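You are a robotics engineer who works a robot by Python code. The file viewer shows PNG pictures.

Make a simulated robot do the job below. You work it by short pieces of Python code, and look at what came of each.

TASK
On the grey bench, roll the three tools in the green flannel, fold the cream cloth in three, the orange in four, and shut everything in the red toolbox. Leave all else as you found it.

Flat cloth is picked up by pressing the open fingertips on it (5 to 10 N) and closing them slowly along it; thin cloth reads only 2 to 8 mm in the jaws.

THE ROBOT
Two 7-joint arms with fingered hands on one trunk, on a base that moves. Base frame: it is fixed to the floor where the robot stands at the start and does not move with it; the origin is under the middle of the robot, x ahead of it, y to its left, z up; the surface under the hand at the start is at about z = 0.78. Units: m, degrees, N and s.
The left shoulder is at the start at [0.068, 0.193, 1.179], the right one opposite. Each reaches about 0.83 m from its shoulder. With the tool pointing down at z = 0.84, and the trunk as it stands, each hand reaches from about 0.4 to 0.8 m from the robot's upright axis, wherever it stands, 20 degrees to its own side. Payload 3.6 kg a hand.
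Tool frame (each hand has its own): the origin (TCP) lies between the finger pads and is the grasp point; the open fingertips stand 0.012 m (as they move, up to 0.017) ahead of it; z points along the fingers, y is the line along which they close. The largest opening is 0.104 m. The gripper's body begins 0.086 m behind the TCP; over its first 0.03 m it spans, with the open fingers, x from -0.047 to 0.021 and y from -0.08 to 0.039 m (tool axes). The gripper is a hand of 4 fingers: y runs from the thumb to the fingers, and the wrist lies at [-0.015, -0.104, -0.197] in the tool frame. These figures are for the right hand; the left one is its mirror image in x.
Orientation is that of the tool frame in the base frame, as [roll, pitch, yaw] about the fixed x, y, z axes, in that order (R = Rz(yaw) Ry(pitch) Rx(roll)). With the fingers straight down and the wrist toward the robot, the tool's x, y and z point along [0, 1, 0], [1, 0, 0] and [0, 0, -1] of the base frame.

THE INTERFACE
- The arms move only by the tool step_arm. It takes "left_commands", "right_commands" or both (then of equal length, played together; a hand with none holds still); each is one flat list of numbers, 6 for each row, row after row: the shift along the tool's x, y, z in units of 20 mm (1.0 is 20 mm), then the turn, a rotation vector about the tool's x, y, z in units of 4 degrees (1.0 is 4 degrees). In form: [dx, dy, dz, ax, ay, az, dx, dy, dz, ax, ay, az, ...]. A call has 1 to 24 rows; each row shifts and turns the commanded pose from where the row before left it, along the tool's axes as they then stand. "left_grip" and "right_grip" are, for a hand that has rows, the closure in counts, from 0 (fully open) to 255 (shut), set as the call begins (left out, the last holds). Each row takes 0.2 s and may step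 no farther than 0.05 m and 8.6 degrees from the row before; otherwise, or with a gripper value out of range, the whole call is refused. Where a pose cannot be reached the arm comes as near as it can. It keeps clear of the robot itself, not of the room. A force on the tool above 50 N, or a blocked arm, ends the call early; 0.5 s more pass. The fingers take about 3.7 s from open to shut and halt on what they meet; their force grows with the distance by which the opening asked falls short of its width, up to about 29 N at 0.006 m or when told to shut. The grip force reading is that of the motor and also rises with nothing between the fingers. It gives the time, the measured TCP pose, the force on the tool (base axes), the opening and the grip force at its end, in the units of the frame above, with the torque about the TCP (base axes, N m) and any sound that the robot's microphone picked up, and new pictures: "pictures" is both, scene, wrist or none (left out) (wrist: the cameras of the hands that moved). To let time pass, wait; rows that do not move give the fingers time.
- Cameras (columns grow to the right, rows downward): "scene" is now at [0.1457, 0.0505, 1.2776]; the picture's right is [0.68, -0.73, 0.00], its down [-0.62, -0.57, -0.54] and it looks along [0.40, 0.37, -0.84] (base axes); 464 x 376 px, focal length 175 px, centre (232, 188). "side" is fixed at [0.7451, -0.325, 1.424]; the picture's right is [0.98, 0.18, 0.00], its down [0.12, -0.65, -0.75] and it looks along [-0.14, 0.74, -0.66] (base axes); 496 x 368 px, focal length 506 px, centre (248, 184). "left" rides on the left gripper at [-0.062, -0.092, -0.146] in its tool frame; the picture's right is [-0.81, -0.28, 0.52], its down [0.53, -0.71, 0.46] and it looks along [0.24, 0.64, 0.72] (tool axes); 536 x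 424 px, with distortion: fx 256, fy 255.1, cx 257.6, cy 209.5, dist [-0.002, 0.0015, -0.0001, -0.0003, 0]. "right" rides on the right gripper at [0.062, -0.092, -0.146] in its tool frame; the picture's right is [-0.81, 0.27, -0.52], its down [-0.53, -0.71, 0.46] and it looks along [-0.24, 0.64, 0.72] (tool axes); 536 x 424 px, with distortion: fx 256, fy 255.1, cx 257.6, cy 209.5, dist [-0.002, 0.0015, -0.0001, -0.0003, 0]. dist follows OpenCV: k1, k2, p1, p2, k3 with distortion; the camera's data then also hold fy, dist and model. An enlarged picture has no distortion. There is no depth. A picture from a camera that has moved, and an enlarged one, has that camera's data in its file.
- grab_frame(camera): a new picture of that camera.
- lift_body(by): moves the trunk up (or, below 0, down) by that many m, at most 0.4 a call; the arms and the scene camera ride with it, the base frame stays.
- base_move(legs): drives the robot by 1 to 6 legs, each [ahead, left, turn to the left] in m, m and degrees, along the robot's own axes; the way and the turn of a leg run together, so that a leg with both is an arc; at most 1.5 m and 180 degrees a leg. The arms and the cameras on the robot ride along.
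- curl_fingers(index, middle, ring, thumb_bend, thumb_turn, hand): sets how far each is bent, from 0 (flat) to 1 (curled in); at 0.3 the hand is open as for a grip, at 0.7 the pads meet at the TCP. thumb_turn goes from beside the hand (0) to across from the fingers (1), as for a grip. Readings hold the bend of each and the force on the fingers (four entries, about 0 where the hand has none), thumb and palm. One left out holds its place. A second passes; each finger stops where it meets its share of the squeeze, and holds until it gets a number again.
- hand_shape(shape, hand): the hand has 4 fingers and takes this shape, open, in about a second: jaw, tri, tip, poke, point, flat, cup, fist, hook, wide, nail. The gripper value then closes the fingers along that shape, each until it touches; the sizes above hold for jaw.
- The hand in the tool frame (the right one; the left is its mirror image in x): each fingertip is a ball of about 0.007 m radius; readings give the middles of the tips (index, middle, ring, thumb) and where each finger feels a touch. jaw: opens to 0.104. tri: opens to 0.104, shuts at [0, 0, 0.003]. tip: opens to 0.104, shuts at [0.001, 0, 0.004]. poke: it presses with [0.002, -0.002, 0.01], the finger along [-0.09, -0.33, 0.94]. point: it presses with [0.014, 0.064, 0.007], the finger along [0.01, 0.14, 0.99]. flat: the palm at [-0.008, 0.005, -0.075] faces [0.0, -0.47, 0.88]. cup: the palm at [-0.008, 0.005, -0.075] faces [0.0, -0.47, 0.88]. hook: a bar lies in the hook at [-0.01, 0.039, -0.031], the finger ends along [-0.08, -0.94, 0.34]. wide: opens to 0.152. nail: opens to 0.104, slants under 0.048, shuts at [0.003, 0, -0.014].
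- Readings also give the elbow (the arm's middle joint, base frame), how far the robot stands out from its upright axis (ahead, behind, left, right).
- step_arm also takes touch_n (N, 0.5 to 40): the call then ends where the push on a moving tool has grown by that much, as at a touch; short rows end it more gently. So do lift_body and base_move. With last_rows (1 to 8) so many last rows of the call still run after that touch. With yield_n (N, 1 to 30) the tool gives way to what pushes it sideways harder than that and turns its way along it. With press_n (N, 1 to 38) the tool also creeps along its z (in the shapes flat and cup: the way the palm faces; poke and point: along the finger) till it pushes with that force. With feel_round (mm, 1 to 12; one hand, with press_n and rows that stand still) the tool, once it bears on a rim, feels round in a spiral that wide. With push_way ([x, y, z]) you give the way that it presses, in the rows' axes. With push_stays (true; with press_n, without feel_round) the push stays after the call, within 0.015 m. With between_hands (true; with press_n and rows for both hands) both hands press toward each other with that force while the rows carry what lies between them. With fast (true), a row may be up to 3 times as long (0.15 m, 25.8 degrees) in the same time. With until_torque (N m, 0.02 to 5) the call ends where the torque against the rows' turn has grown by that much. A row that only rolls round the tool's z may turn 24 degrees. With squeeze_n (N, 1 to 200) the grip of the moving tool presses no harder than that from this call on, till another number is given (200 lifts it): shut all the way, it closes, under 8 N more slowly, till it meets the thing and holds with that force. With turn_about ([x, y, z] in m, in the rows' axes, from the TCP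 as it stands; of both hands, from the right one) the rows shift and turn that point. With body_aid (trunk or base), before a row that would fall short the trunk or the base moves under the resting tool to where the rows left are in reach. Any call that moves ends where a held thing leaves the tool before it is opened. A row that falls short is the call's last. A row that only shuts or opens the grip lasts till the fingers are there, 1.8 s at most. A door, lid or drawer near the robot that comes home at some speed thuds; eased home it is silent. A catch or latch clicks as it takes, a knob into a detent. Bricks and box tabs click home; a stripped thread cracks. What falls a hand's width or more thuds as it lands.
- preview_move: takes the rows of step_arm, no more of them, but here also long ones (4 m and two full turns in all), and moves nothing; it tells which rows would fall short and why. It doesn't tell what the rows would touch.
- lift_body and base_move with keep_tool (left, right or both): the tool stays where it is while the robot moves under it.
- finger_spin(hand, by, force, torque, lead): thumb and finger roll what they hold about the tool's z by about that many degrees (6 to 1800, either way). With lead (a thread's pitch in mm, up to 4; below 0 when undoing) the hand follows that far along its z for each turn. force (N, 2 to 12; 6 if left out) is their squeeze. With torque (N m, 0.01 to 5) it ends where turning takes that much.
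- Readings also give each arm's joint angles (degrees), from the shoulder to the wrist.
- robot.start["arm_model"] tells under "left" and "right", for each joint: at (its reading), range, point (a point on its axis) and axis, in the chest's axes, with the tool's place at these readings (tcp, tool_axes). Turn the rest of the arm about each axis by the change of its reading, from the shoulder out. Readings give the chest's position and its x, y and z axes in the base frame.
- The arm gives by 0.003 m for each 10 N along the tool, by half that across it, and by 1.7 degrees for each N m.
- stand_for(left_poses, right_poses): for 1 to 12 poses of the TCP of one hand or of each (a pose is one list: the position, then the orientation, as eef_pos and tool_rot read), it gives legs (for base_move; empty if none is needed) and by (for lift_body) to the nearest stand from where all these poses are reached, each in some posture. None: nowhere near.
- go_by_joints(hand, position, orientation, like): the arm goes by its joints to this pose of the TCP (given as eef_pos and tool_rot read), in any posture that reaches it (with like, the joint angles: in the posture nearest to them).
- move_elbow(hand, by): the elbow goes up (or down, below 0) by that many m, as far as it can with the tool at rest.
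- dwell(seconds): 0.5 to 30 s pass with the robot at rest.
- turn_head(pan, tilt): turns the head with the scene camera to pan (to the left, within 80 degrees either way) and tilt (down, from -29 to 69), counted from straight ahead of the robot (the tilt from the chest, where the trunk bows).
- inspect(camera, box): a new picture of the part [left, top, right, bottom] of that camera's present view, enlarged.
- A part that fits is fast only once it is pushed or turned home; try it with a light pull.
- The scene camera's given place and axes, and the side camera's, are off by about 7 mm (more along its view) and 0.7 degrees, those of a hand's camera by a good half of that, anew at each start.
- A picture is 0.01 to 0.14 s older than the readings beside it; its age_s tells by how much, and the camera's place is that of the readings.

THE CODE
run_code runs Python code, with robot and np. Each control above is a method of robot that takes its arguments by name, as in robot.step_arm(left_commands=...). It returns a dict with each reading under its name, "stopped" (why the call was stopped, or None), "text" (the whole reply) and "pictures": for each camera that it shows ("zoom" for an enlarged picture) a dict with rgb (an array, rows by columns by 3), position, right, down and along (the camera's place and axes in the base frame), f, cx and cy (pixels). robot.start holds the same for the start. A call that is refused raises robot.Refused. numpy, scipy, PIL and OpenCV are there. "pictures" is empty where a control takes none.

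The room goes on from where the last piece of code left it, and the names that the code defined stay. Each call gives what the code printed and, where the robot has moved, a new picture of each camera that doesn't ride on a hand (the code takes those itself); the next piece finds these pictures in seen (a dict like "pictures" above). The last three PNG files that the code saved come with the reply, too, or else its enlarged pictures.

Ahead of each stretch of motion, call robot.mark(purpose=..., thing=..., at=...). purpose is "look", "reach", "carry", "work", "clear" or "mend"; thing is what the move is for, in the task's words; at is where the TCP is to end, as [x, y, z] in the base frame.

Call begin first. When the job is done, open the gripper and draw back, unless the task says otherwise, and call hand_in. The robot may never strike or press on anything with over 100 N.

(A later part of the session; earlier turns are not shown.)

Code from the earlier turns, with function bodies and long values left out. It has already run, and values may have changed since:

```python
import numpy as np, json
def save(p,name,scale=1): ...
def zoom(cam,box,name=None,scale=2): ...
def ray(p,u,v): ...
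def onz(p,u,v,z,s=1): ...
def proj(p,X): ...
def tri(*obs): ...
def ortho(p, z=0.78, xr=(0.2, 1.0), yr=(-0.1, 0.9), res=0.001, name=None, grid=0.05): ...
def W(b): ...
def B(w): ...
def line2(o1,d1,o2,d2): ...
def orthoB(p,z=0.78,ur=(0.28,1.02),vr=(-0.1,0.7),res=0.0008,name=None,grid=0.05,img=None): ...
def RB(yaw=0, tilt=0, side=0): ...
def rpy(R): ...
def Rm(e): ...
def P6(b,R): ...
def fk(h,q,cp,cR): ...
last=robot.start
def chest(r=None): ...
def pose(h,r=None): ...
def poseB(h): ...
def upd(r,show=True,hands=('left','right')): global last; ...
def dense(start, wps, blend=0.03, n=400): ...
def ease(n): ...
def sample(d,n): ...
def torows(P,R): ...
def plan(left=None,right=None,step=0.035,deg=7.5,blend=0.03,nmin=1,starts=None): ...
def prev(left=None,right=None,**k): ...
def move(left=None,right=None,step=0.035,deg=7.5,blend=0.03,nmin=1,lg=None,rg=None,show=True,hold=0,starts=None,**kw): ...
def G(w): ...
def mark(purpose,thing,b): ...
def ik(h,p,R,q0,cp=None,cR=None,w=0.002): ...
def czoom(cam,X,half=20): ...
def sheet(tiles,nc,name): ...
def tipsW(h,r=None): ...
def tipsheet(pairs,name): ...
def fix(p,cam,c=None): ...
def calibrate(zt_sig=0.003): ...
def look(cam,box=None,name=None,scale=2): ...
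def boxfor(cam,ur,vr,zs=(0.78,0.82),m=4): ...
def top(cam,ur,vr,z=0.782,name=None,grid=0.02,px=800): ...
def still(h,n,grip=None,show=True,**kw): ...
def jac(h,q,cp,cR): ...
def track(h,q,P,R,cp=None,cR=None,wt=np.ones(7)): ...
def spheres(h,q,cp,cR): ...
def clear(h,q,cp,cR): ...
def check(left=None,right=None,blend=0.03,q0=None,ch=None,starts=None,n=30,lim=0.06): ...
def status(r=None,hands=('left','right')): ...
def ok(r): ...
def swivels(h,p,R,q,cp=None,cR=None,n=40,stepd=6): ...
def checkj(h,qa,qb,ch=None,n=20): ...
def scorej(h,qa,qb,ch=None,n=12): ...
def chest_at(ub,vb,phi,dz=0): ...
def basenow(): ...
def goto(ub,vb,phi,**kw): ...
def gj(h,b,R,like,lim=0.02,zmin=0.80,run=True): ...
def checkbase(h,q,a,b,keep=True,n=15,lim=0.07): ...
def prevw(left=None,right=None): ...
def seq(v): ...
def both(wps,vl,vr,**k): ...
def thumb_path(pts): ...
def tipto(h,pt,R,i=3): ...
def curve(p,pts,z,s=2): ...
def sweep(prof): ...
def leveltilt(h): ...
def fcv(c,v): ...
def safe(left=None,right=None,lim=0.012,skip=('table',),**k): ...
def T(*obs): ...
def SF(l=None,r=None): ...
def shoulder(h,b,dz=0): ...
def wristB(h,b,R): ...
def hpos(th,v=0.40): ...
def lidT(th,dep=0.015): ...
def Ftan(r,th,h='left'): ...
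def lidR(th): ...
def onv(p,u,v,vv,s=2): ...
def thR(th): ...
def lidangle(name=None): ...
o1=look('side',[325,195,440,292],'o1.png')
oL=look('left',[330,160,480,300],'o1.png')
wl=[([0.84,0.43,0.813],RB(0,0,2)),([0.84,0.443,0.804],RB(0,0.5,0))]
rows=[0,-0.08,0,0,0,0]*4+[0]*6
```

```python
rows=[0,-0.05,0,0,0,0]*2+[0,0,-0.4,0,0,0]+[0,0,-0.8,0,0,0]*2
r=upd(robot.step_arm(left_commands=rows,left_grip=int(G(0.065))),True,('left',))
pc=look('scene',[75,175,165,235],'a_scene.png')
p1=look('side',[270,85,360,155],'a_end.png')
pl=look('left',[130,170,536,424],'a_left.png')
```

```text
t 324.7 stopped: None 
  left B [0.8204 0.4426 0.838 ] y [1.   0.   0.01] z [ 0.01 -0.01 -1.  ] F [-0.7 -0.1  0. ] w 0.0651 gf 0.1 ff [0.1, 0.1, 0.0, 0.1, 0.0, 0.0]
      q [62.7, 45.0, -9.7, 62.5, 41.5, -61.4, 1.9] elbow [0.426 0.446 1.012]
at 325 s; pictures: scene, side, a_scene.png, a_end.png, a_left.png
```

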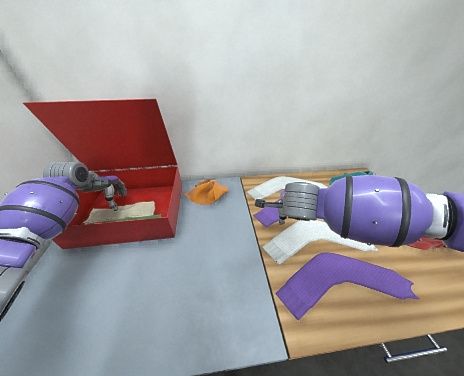

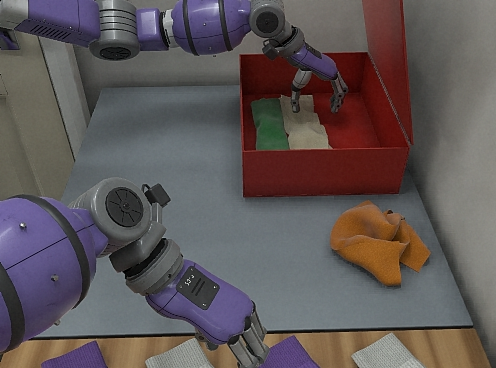

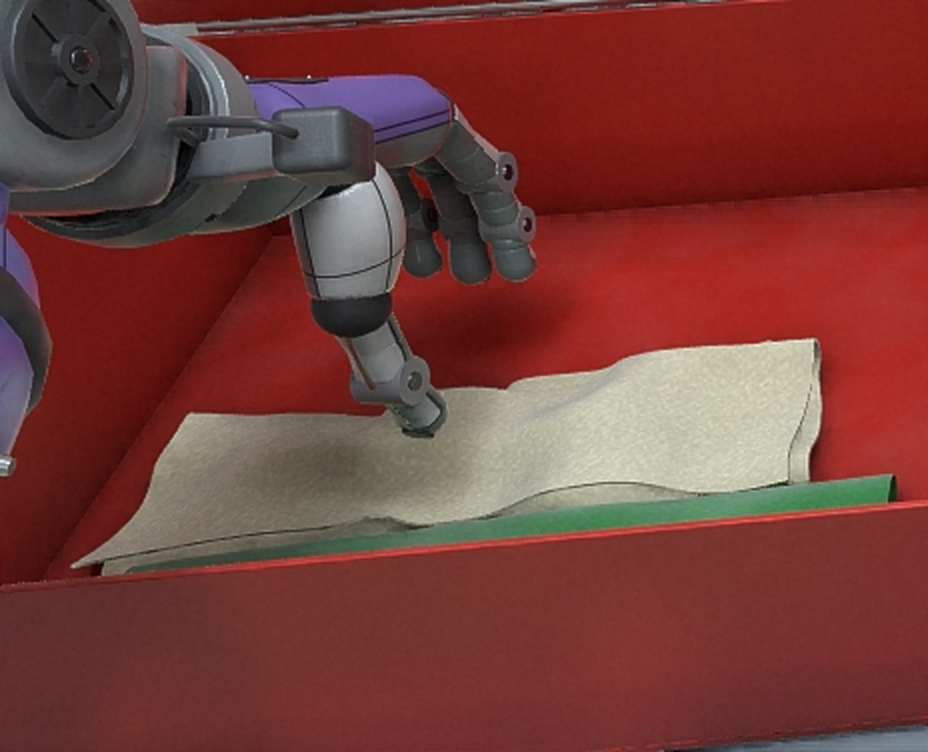

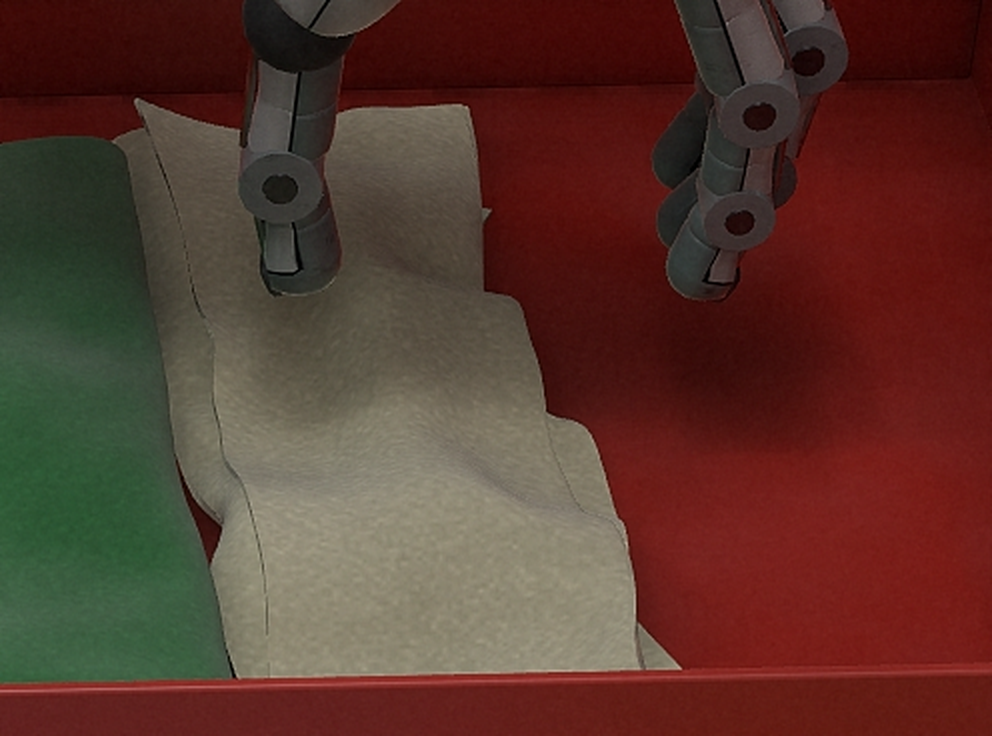

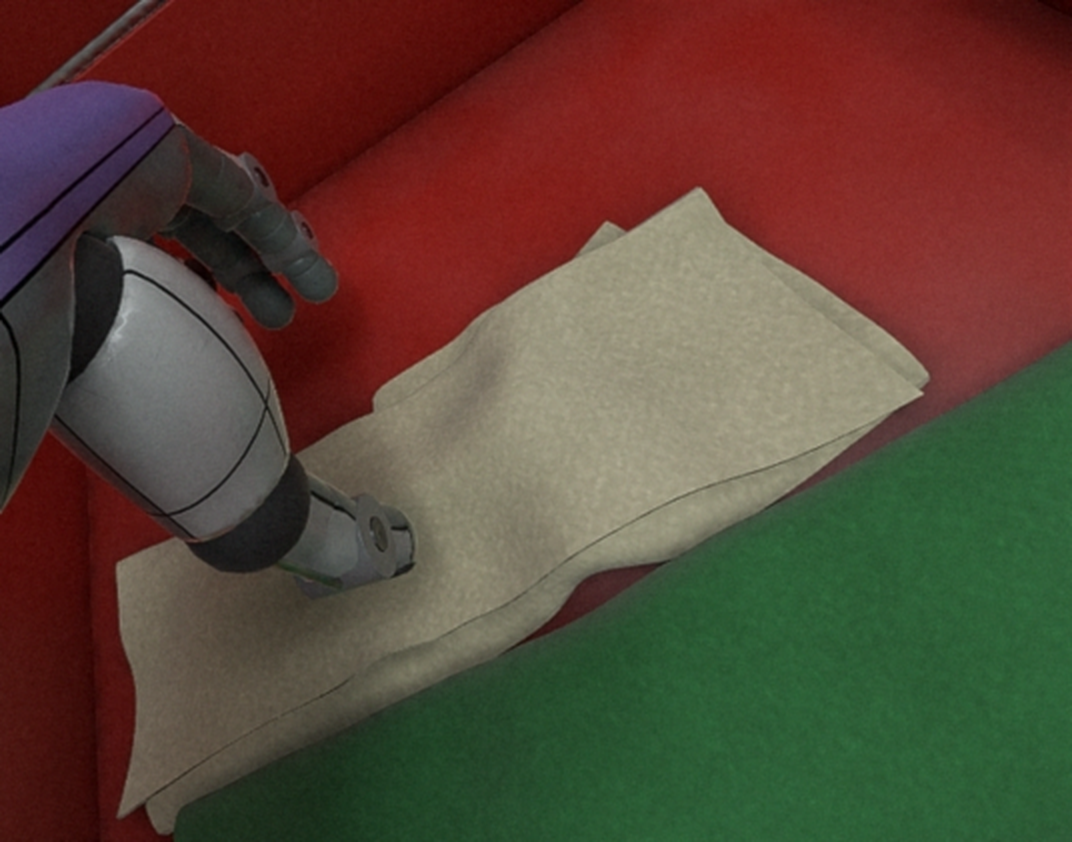

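```python
top('left',(0.74,0.88),(0.29,0.60),0.789,'a_top.png',px=1000)
top('side',(0.74,0.88),(0.29,0.60),0.789,'a_top2.png',px=1000)
print('bottom R corner',B(onz(pl,608,222,0.786,2)).round(4),'top R far',B(onz(pl,698,187,0.79,2)).round(4))
print('bottom L corner?',B(onz(p1,491,209,0.786,2)).round(4),'top L far',B(onz(p1,468,104,0.79,2)).round(4))
print('bump1',T((pl,480,318),(p1,620,520)),'bump2',T((pl,376,398),(p1,585,425)))
pz=look('side',[305,90,340,150],'a_end.png')
```

```text
bottom R corner [0.8552 0.3533 0.786 ] top R far [0.8469 0.3271 0.79  ]
bottom L corner? [0.833  0.5326 0.786 ] top L far [0.8319 0.5699 0.79  ]
bump1 (array([0.8429, 0.4035, 0.7947]), [0.0001, 0.0001]) bump2 (array([0.8425, 0.4496, 0.7855]), [0.0003, 0.0003])
at 325 s; pictures: a_top.png, a_top2.png, a_end.png
```

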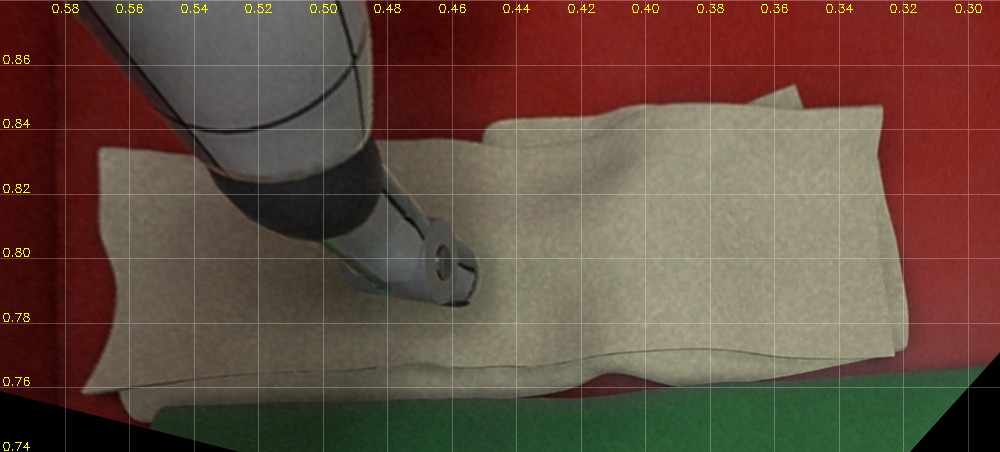

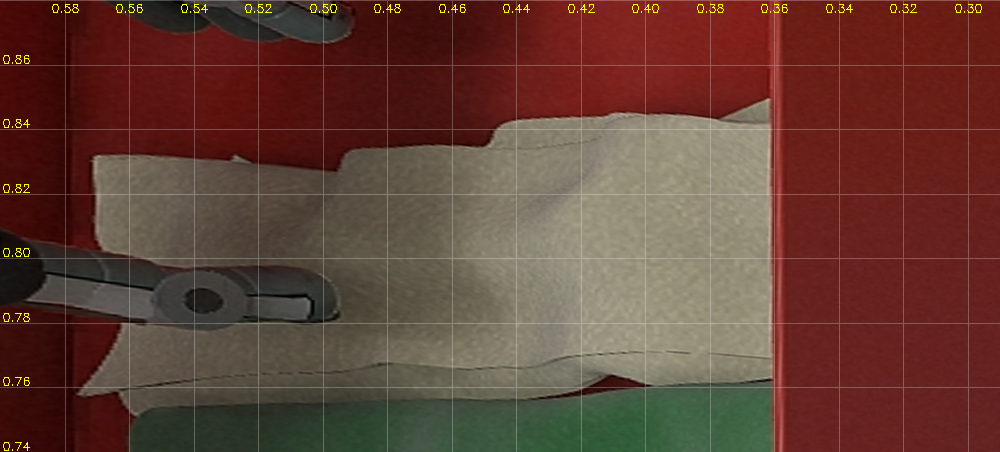

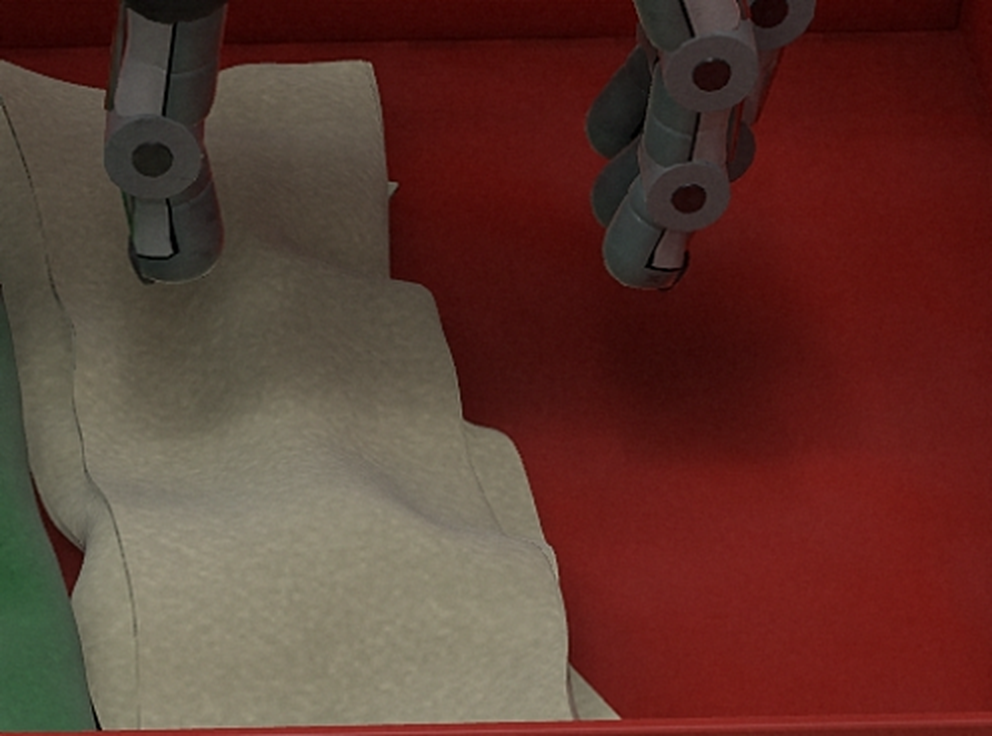

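```python
print('Bc',T((oL,512,90),(o1,622,352)))
print('curl',T((oL,838,500),(o1,125,412)))
print('C',T((oL,584,21),(o1,771,588)))
print('D?',T((oL,173,347),(o1,662,172)),T((oL,173,347),(o1,500,140)))
print('A',B(onz(o1,391,39,0.783,2)).round(4))
print('ridge top',T((oL,410,135),(o1,585,228)))
for px in [(320,660),(470,668),(620,645),(760,590)]: print('front edge',B(onz(oL,*px,0.784,2)).round(4))
top('side',(0.76,1.0),(-0.03,0.24),0.784,'a_top.png')
```

```text
Bc (array([0.9094, 0.074 , 0.822 ]), [0.0005, 0.0005])
curl (array([0.8111, 0.085 , 0.7941]), [0.0005, 0.0005])
C (array([0.9424, 0.0457, 0.7793]), [0.0002, 0.0002])
D? (array([0.9494, 0.1737, 0.7705]), [0.005, 0.005]) (array([0.914 , 0.1652, 0.8006]), [0.0073, 0.0073])
A [0.895  0.2121 0.783 ]
ridge top (array([0.9046, 0.096 , 0.8369]), [0.0001, 0.0001])
front edge [0.8425 0.1834 0.784 ]
front edge [0.8239 0.1579 0.784 ]
front edge [0.8126 0.1316 0.784 ]
front edge [0.8083 0.1053 0.784 ]
at 325 s; pictures: a_top.png
```

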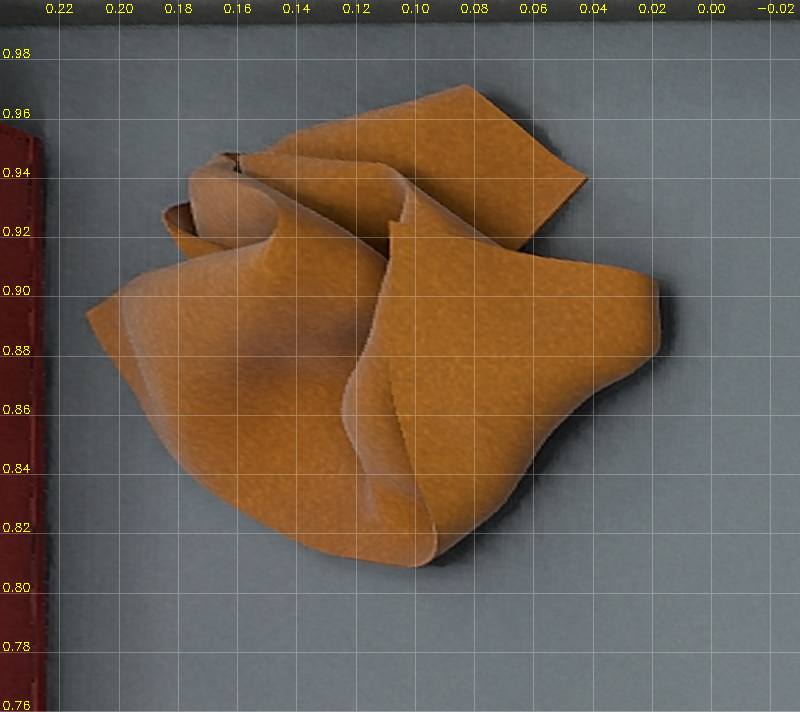

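```python
mark('reach','orange cloth',[0.836,0.138,0.793])
wl=[([0.815,0.435,0.935],RB(0,2)),([0.825,0.16,0.935],RB(0,2)),([0.834,0.138,0.86],RB(0,1)),([0.836,0.138,0.803],RB(0,1))]
check(left=wl,blend=0.04,lim=0.07)
r=safe(left=wl,step=0.03,blend=0.04,lg=255,squeeze_n=10)
pl=look('left',[150,130,536,424],'a_left.png')
p1=look('side',[310,170,440,295],'a_end.png')
```

```text
left end q [ 74.  17. -31.  60.  13. -65.  35.] elbow [0.473 0.289 0.988] margins [ 92.  40. 116.  58. 122.  31. 137.] {'bF': (0.054, 'fore', 30), 'bR': (0.04, 'hand', 30), 'lid1': (0.057, 'knuck', 18), 'lid2': (0.042, 'knuck', 19), 'lid3': (0.063, 'hand', 18)}
20 rows
t 329.2 stopped: None 
  left B [0.8374 0.1382 0.8029] y [1.   0.   0.02] z [ 0.02  0.   -1.  ] F [-0.6  0.   0.4] w 0.0 gf 9.6 ff [0.0, 0.0, 0.0, 0.0, 0.1, 0.1]
      q [74.1, 16.7, -31.1, 59.6, 12.4, -64.5, 34.7] elbow [0.473 0.288 0.988]
at 329 s; pictures: scene, side, a_left.png, a_end.png
```

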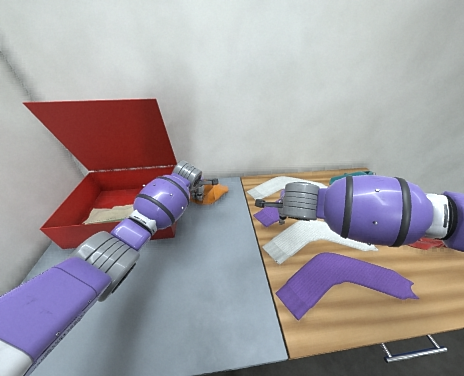

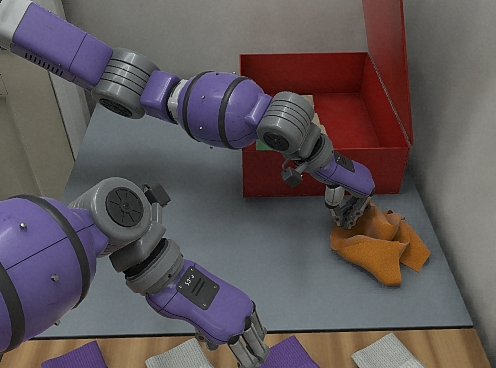

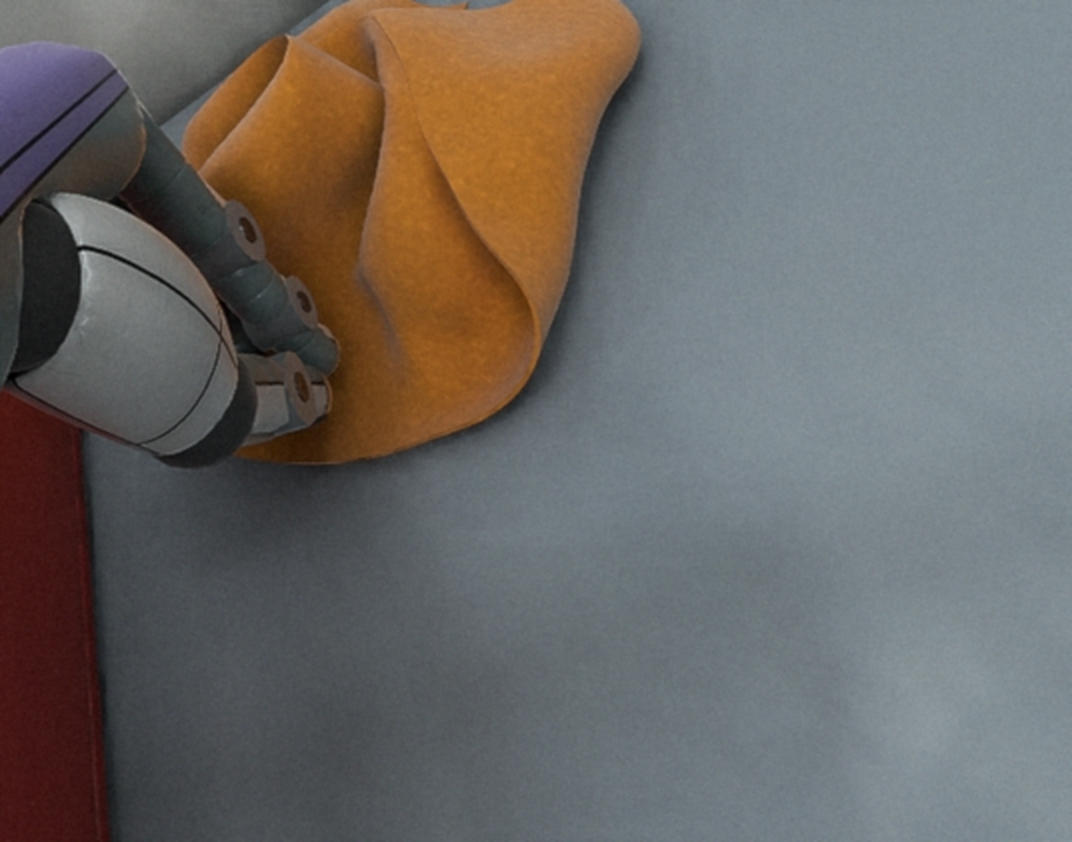

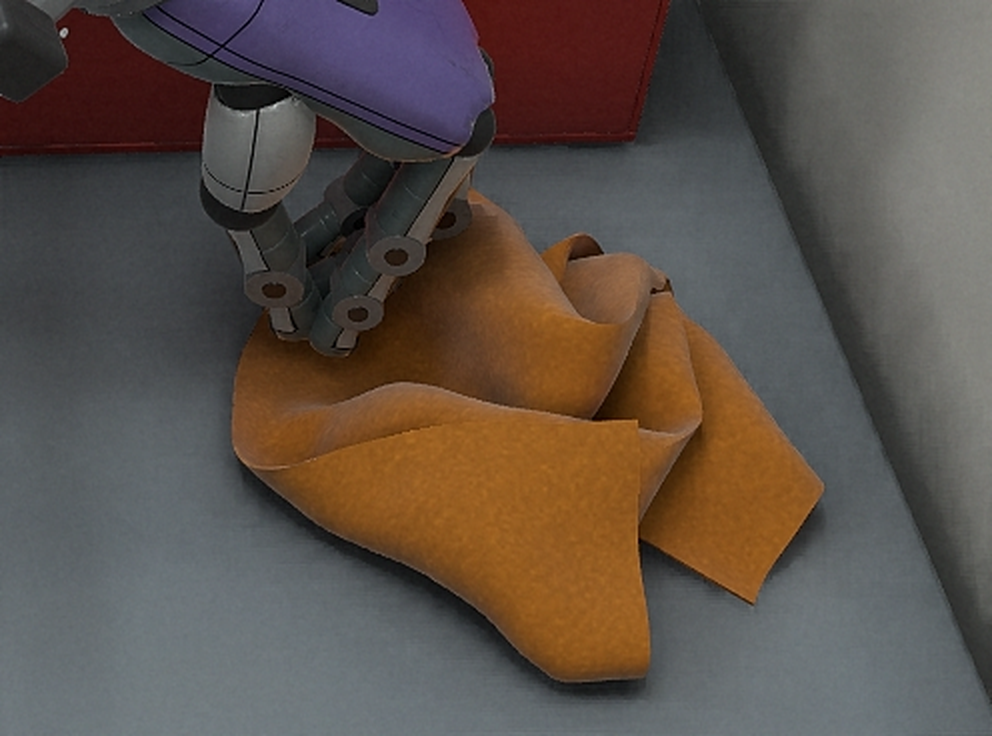

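```python
r=move(left=[([0.836,0.138,0.79],RB(0,1))],step=0.005,touch_n=2.5)
mark('carry','orange cloth',[0.431,0.13,0.793])
z=poseB('left')[0][2]
wl=[([0.76,0.13,z],RB(0,1)),([0.60,0.133,z],RB(0,1))]
check(left=wl,lim=0.07)
r=move(left=wl,step=0.022,press_n=4)
p1=look('side',[150,170,320,305],'a_end.png')
pl=look('left',[150,100,536,424],'a_left.png')
```

```text
4 rows
t 330.6 stopped: stopped in row 4 (left hand): the force on the tool changed by as much as was asked; the commanded pose now lies on the row's line, as far along as the tool got 
  left B [0.836  0.1376 0.793 ] y [1.   0.   0.02] z [ 0.02  0.   -1.  ] F [-1.  0.  1.] w 0.0 gf 9.7 ff [0.0, 0.1, 0.1, 0.1, 0.1, 0.0]
      q [73.6, 16.2, -31.2, 58.6, 11.8, -63.1, 35.0] elbow [0.471 0.286 0.985]
left end q [ 40.  27. -34. 120.  -0. -90.  53.] elbow [0.338 0.378 0.905] margins [ 96.  39. 113.  24. 152.  25. 119.] {'table': (0.065, 'knuck', 9), 'bF': (0.046, 'hand', 18), 'bR': (0.04, 'hand', 0)}
14 rows
t 333.8 stopped: None 
  left B [0.6005 0.134  0.7919] y [ 1.   -0.01  0.02] z [ 0.02 -0.01 -1.  ] F [ 0.7 -0.2  5.7] w 0.0 gf 10.4 ff [0.1, 0.0, 0.0, 0.0, 0.0, 0.1]
      q [38.2, 26.2, -31.5, 119.8, -0.3, -89.1, 50.9] elbow [0.33  0.375 0.901]
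at 334 s; pictures: scene, side, a_end.png, a_left.png
```

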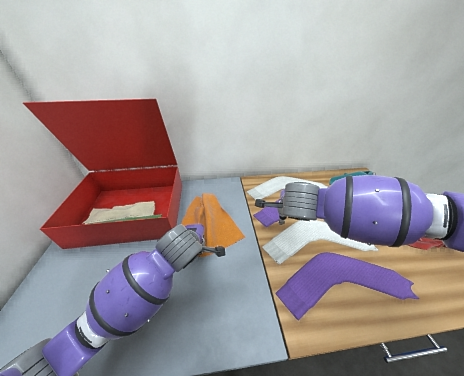

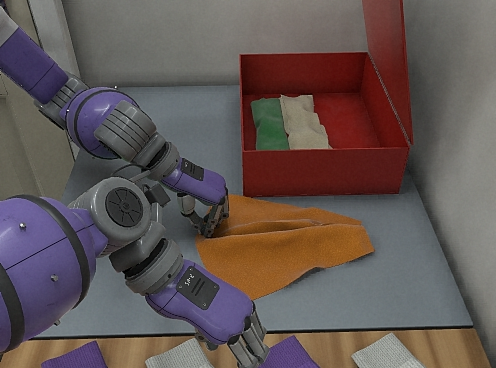

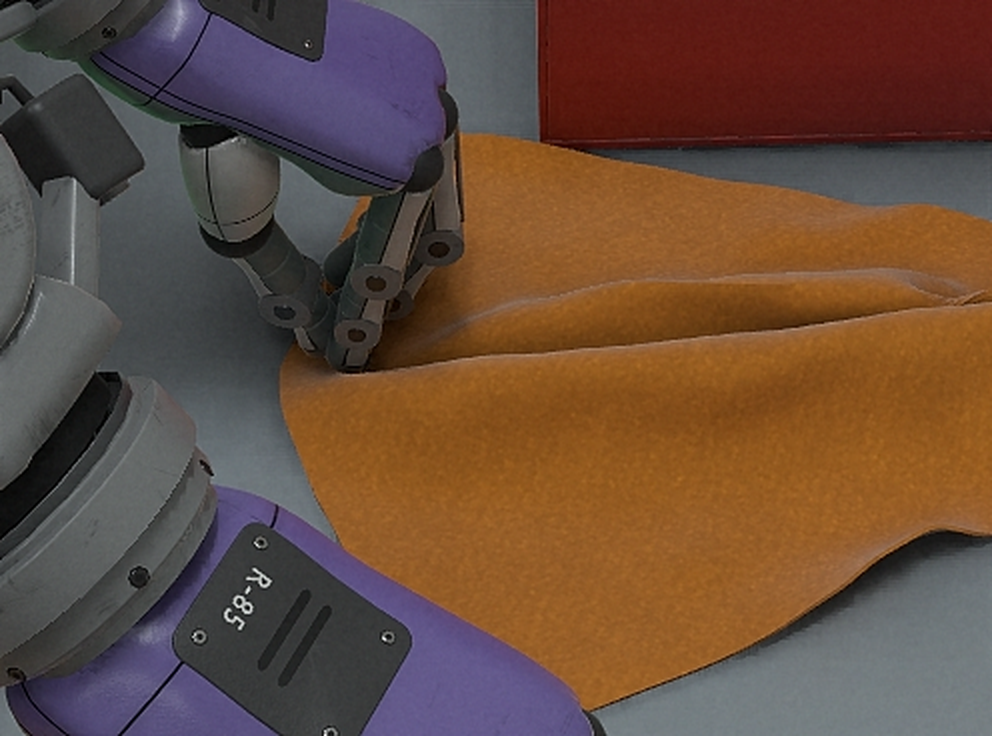

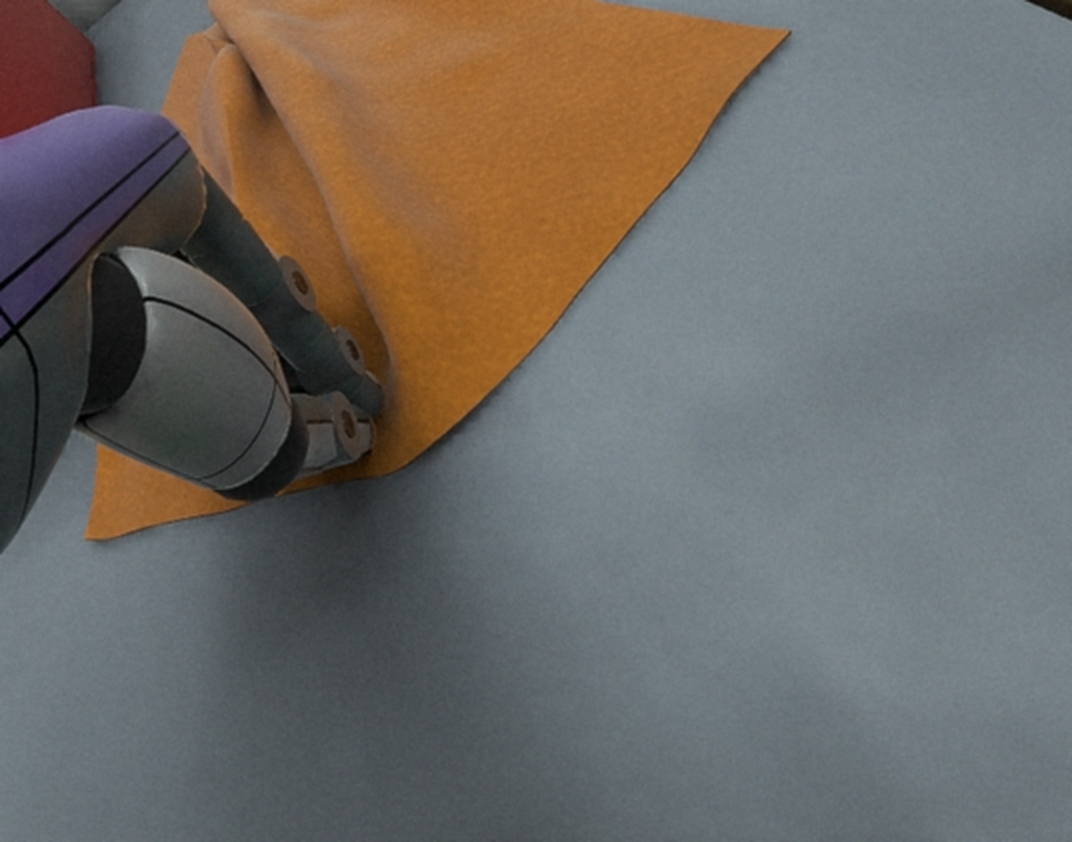

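```python
SD=(-0.025,-0.05,3)
q={h:checkbase(h,last[h+'_joint angles'],basenow(),SD,keep=False,lim=0.08) for h in('left','right')}
r=goto(*SD)
top('side',(0.36,0.80),(-0.08,0.32),0.783,'a_top.png')
top('scene',(0.36,0.80),(-0.08,0.32),0.783,'a_top2.png')
pl=look('left',None,'a_left.png')
```

```text
left after base: q [ 38.  26. -32. 120.  -0. -89.  51.] tcp [0.437 0.125 0.794] elbow [0.107 0.274 0.903] {'table': (0.066, 'knuck', 0), 'bF': (0.062, 'knuck', 0), 'bR': (0.062, 'knuck', 0)}
right after base: q [ 110.   35. -103.  104. -145.   73.  -86.] tcp [ 0.56  -0.12   0.872] elbow [ 0.332 -0.379  1.137] {}
t 336.2 stopped: None 
  left B [0.4347 0.1301 0.7919] y [0.95 0.3  0.01] z [ 0.01 -0.   -1.  ] F [-1.   0.6  4.8] w 0.0 gf 9.8 ff [0.0, 0.0, 0.0, 0.0, 0.1, 0.0]
      q [38.3, 26.1, -31.6, 119.8, -0.2, -89.4, 50.8] elbow [0.105 0.277 0.901]
  right B [ 0.5596 -0.1129  0.8694] y [ 0.99 -0.12  0.1 ] z [ 0.1  -0.01 -0.99] F [-0.5 -0.1 -0.3] w 0.0312 gf 0.2 ff [0.1, 0.0, 0.1, 0.0, 0.0, 0.0]
      q [109.6, 34.7, -102.8, 103.9, -145.3, 73.2, -85.7] elbow [ 0.334 -0.373  1.134]
base [-0.023 -0.051  3.6  ]
at 336 s; pictures: scene, side, a_top.png, a_top2.png, a_left.png
```

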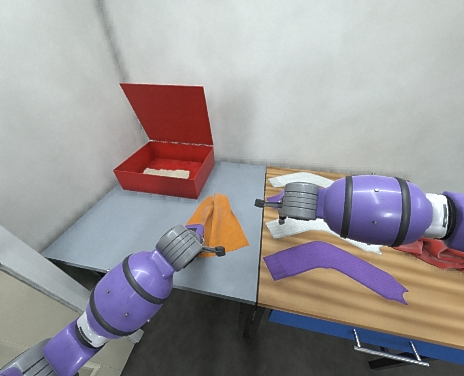

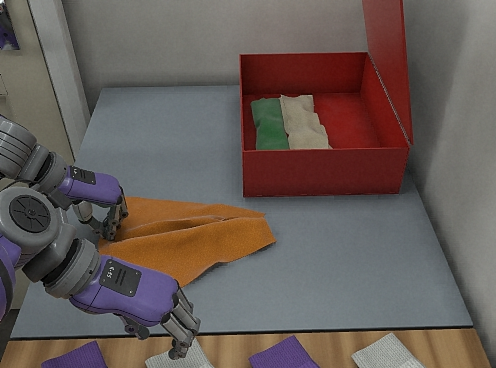

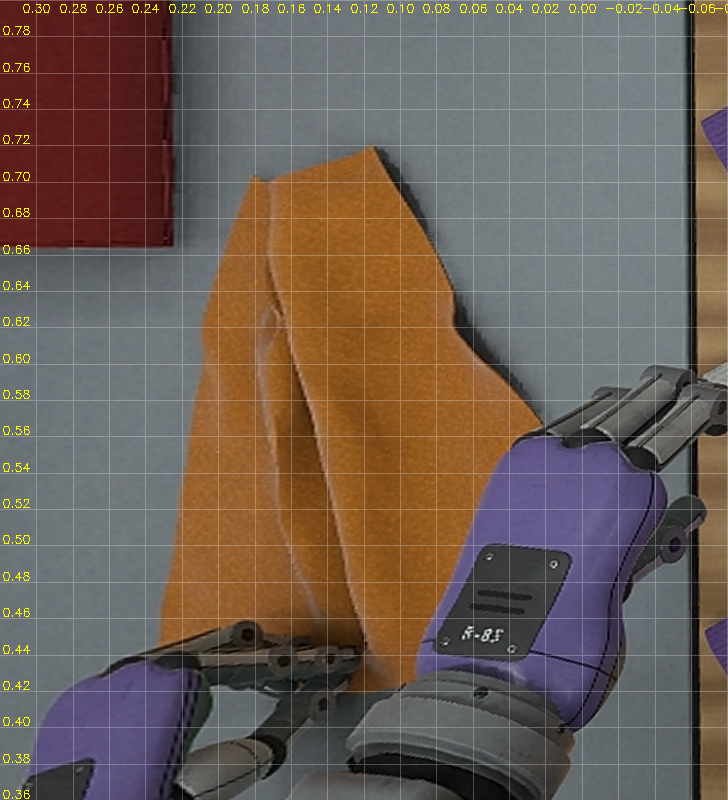

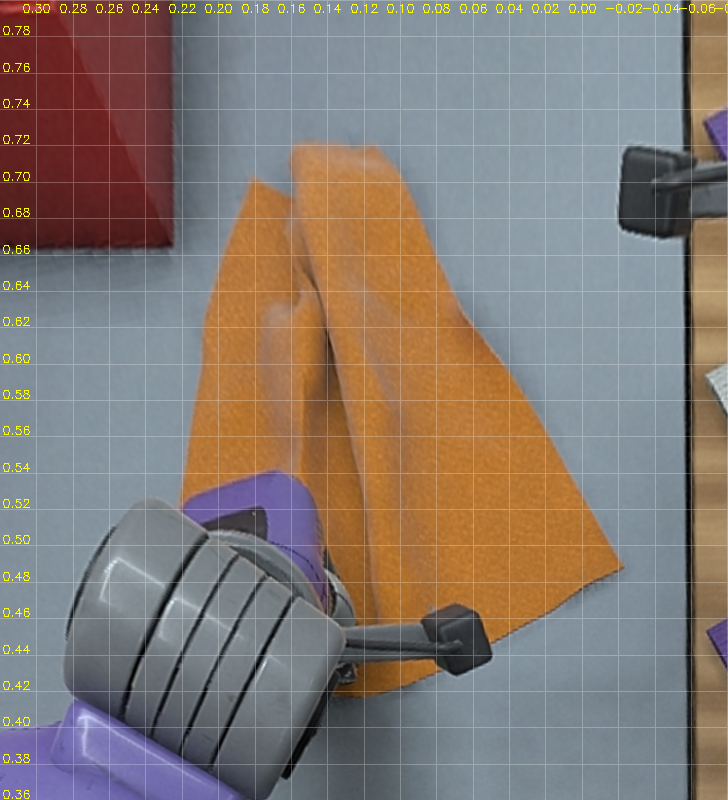

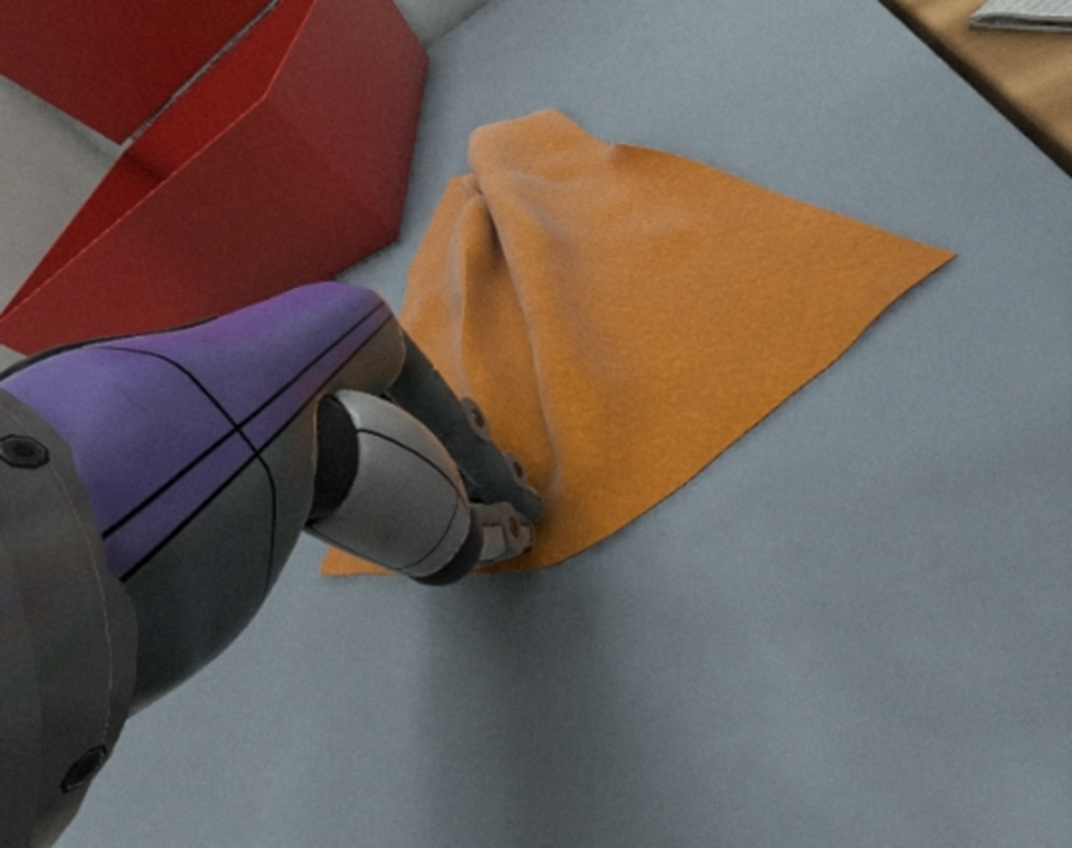

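```python
status()
import inspect as _i
ps=look('side',None,'side.png')
pc=look('scene',None,'scene.png')
pl=look('left',None,'left.png')
```

```text
t 336.2 stopped: None 
  left B [0.4347 0.1301 0.7919] y [0.95 0.3  0.01] z [ 0.01 -0.   -1.  ] F [-1.   0.6  4.8] w 0.0 gf 9.8 ff [0.0, 0.0, 0.0, 0.0, 0.1, 0.0]
      q [38.3, 26.1, -31.6, 119.8, -0.2, -89.4, 50.8] elbow [0.105 0.277 0.901]
  right B [ 0.5596 -0.1129  0.8694] y [ 0.99 -0.12  0.1 ] z [ 0.1  -0.01 -0.99] F [-0.5 -0.1 -0.3] w 0.0312 gf 0.2 ff [0.1, 0.0, 0.1, 0.0, 0.0, 0.0]
      q [109.6, 34.7, -102.8, 103.9, -145.3, 73.2, -85.7] elbow [ 0.334 -0.373  1.134]
at 336 s; pictures: side.png, scene.png, left.png
```

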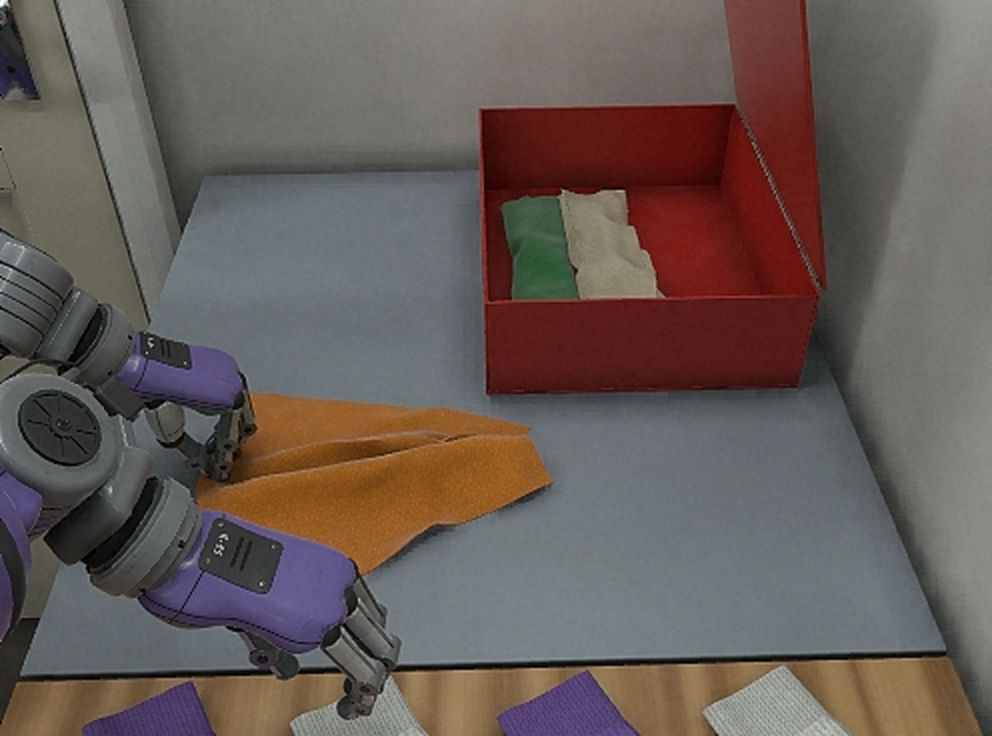

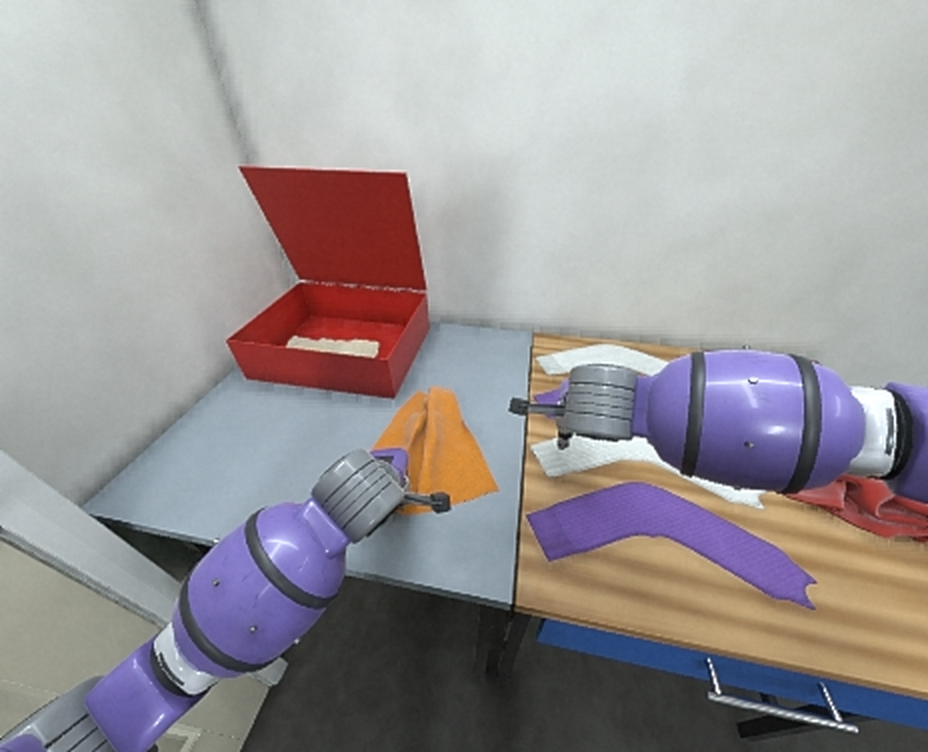

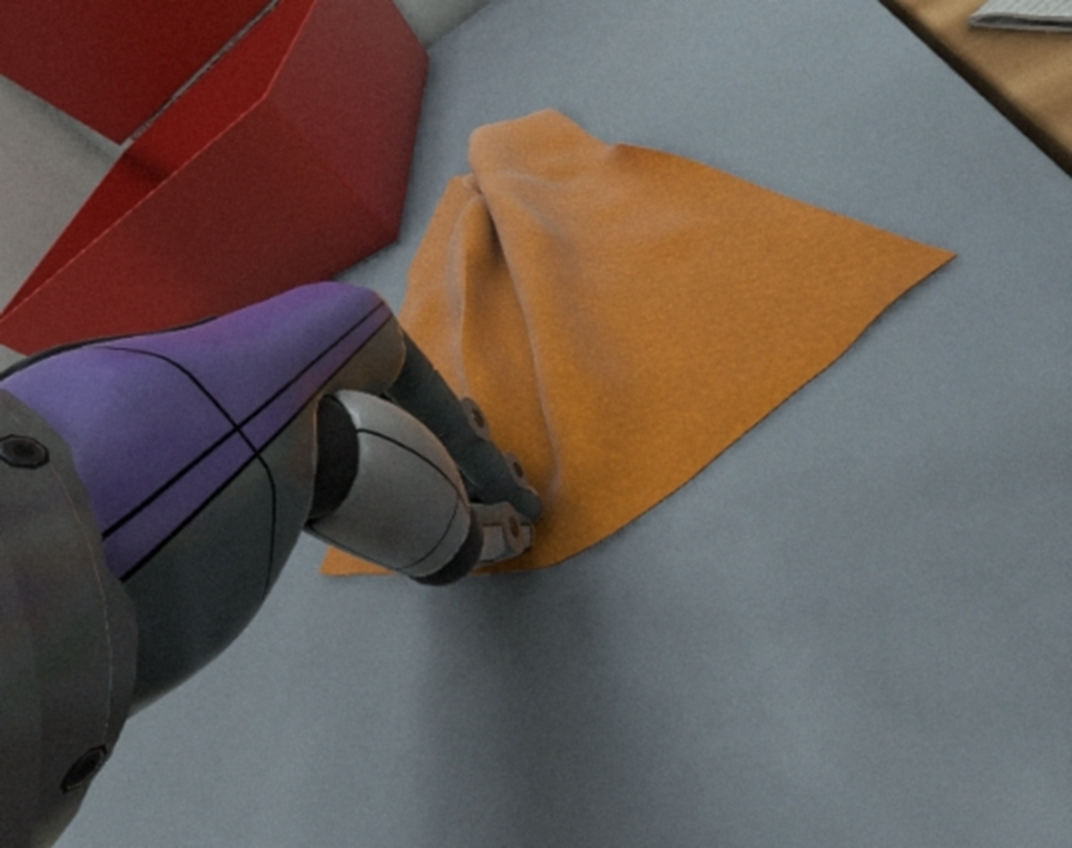

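```python
for nm,p,(u,v) in [('A left',pl,(322,574)),('apex',pl,(540,568)),('R',pl,(957,255)),('R mid',pl,(760,425)),('Rside',pl,(615,145)),('far1',pl,(548,109)),('far2',pl,(472,130)),('far3',pl,(450,180)),('Lside',pl,(400,310)),('R scene',pc,(497,490)),('far scene',pc,(445,388)),('side far',ps,(551,483)),('side far',ps,(529,428)),('side L',ps,(252,394)),('side L2',ps,(440,408)),('side R',ps,(360,574))]:
    print(nm,np.round(B(onz(p,u,v,0.783,2)),3))
pr=look('right',None,'right.png')
print(leveltilt('left'),leveltilt('right'))
print(np.round([B(t) for t in tipsW('left')],3))
print(np.round([B(t) for t in tipsW('right')],3))
top('left',(0.38,0.76),(-0.08,0.30),0.783,'topl.png')
top('side',(0.38,0.76),(-0.08,0.30),0.783,'tops.png')
```

```text
A left [0.433 0.235 0.783]
apex [0.417 0.124 0.783]
R [ 0.487 -0.021  0.783]
R mid [0.449 0.045 0.783]
Rside [0.634 0.069 0.783]
far1 [0.712 0.105 0.783]
far2 [0.748 0.166 0.783]
far3 [0.698 0.183 0.783]
Lside [0.588 0.212 0.783]
R scene [ 0.489 -0.018  0.783]
far scene [0.72  0.127 0.783]
side far [0.718 0.114 0.783]
side far [0.702 0.181 0.783]
side L [0.447 0.232 0.783]
side L2 [0.622 0.208 0.783]
side R [0.564 0.023 0.783]
13.34285276332054 -1.1234466571192616
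[[0.438 0.125 0.787]
 [0.432 0.14  0.789]
 [0.426 0.157 0.792]
 [0.429 0.129 0.79 ]]
[[ 0.583 -0.11   0.868]
 [ 0.582 -0.126  0.868]
 [ 0.578 -0.144  0.872]
 [ 0.537 -0.111  0.863]]
at 336 s; pictures: right.png, topl.png, tops.png
```

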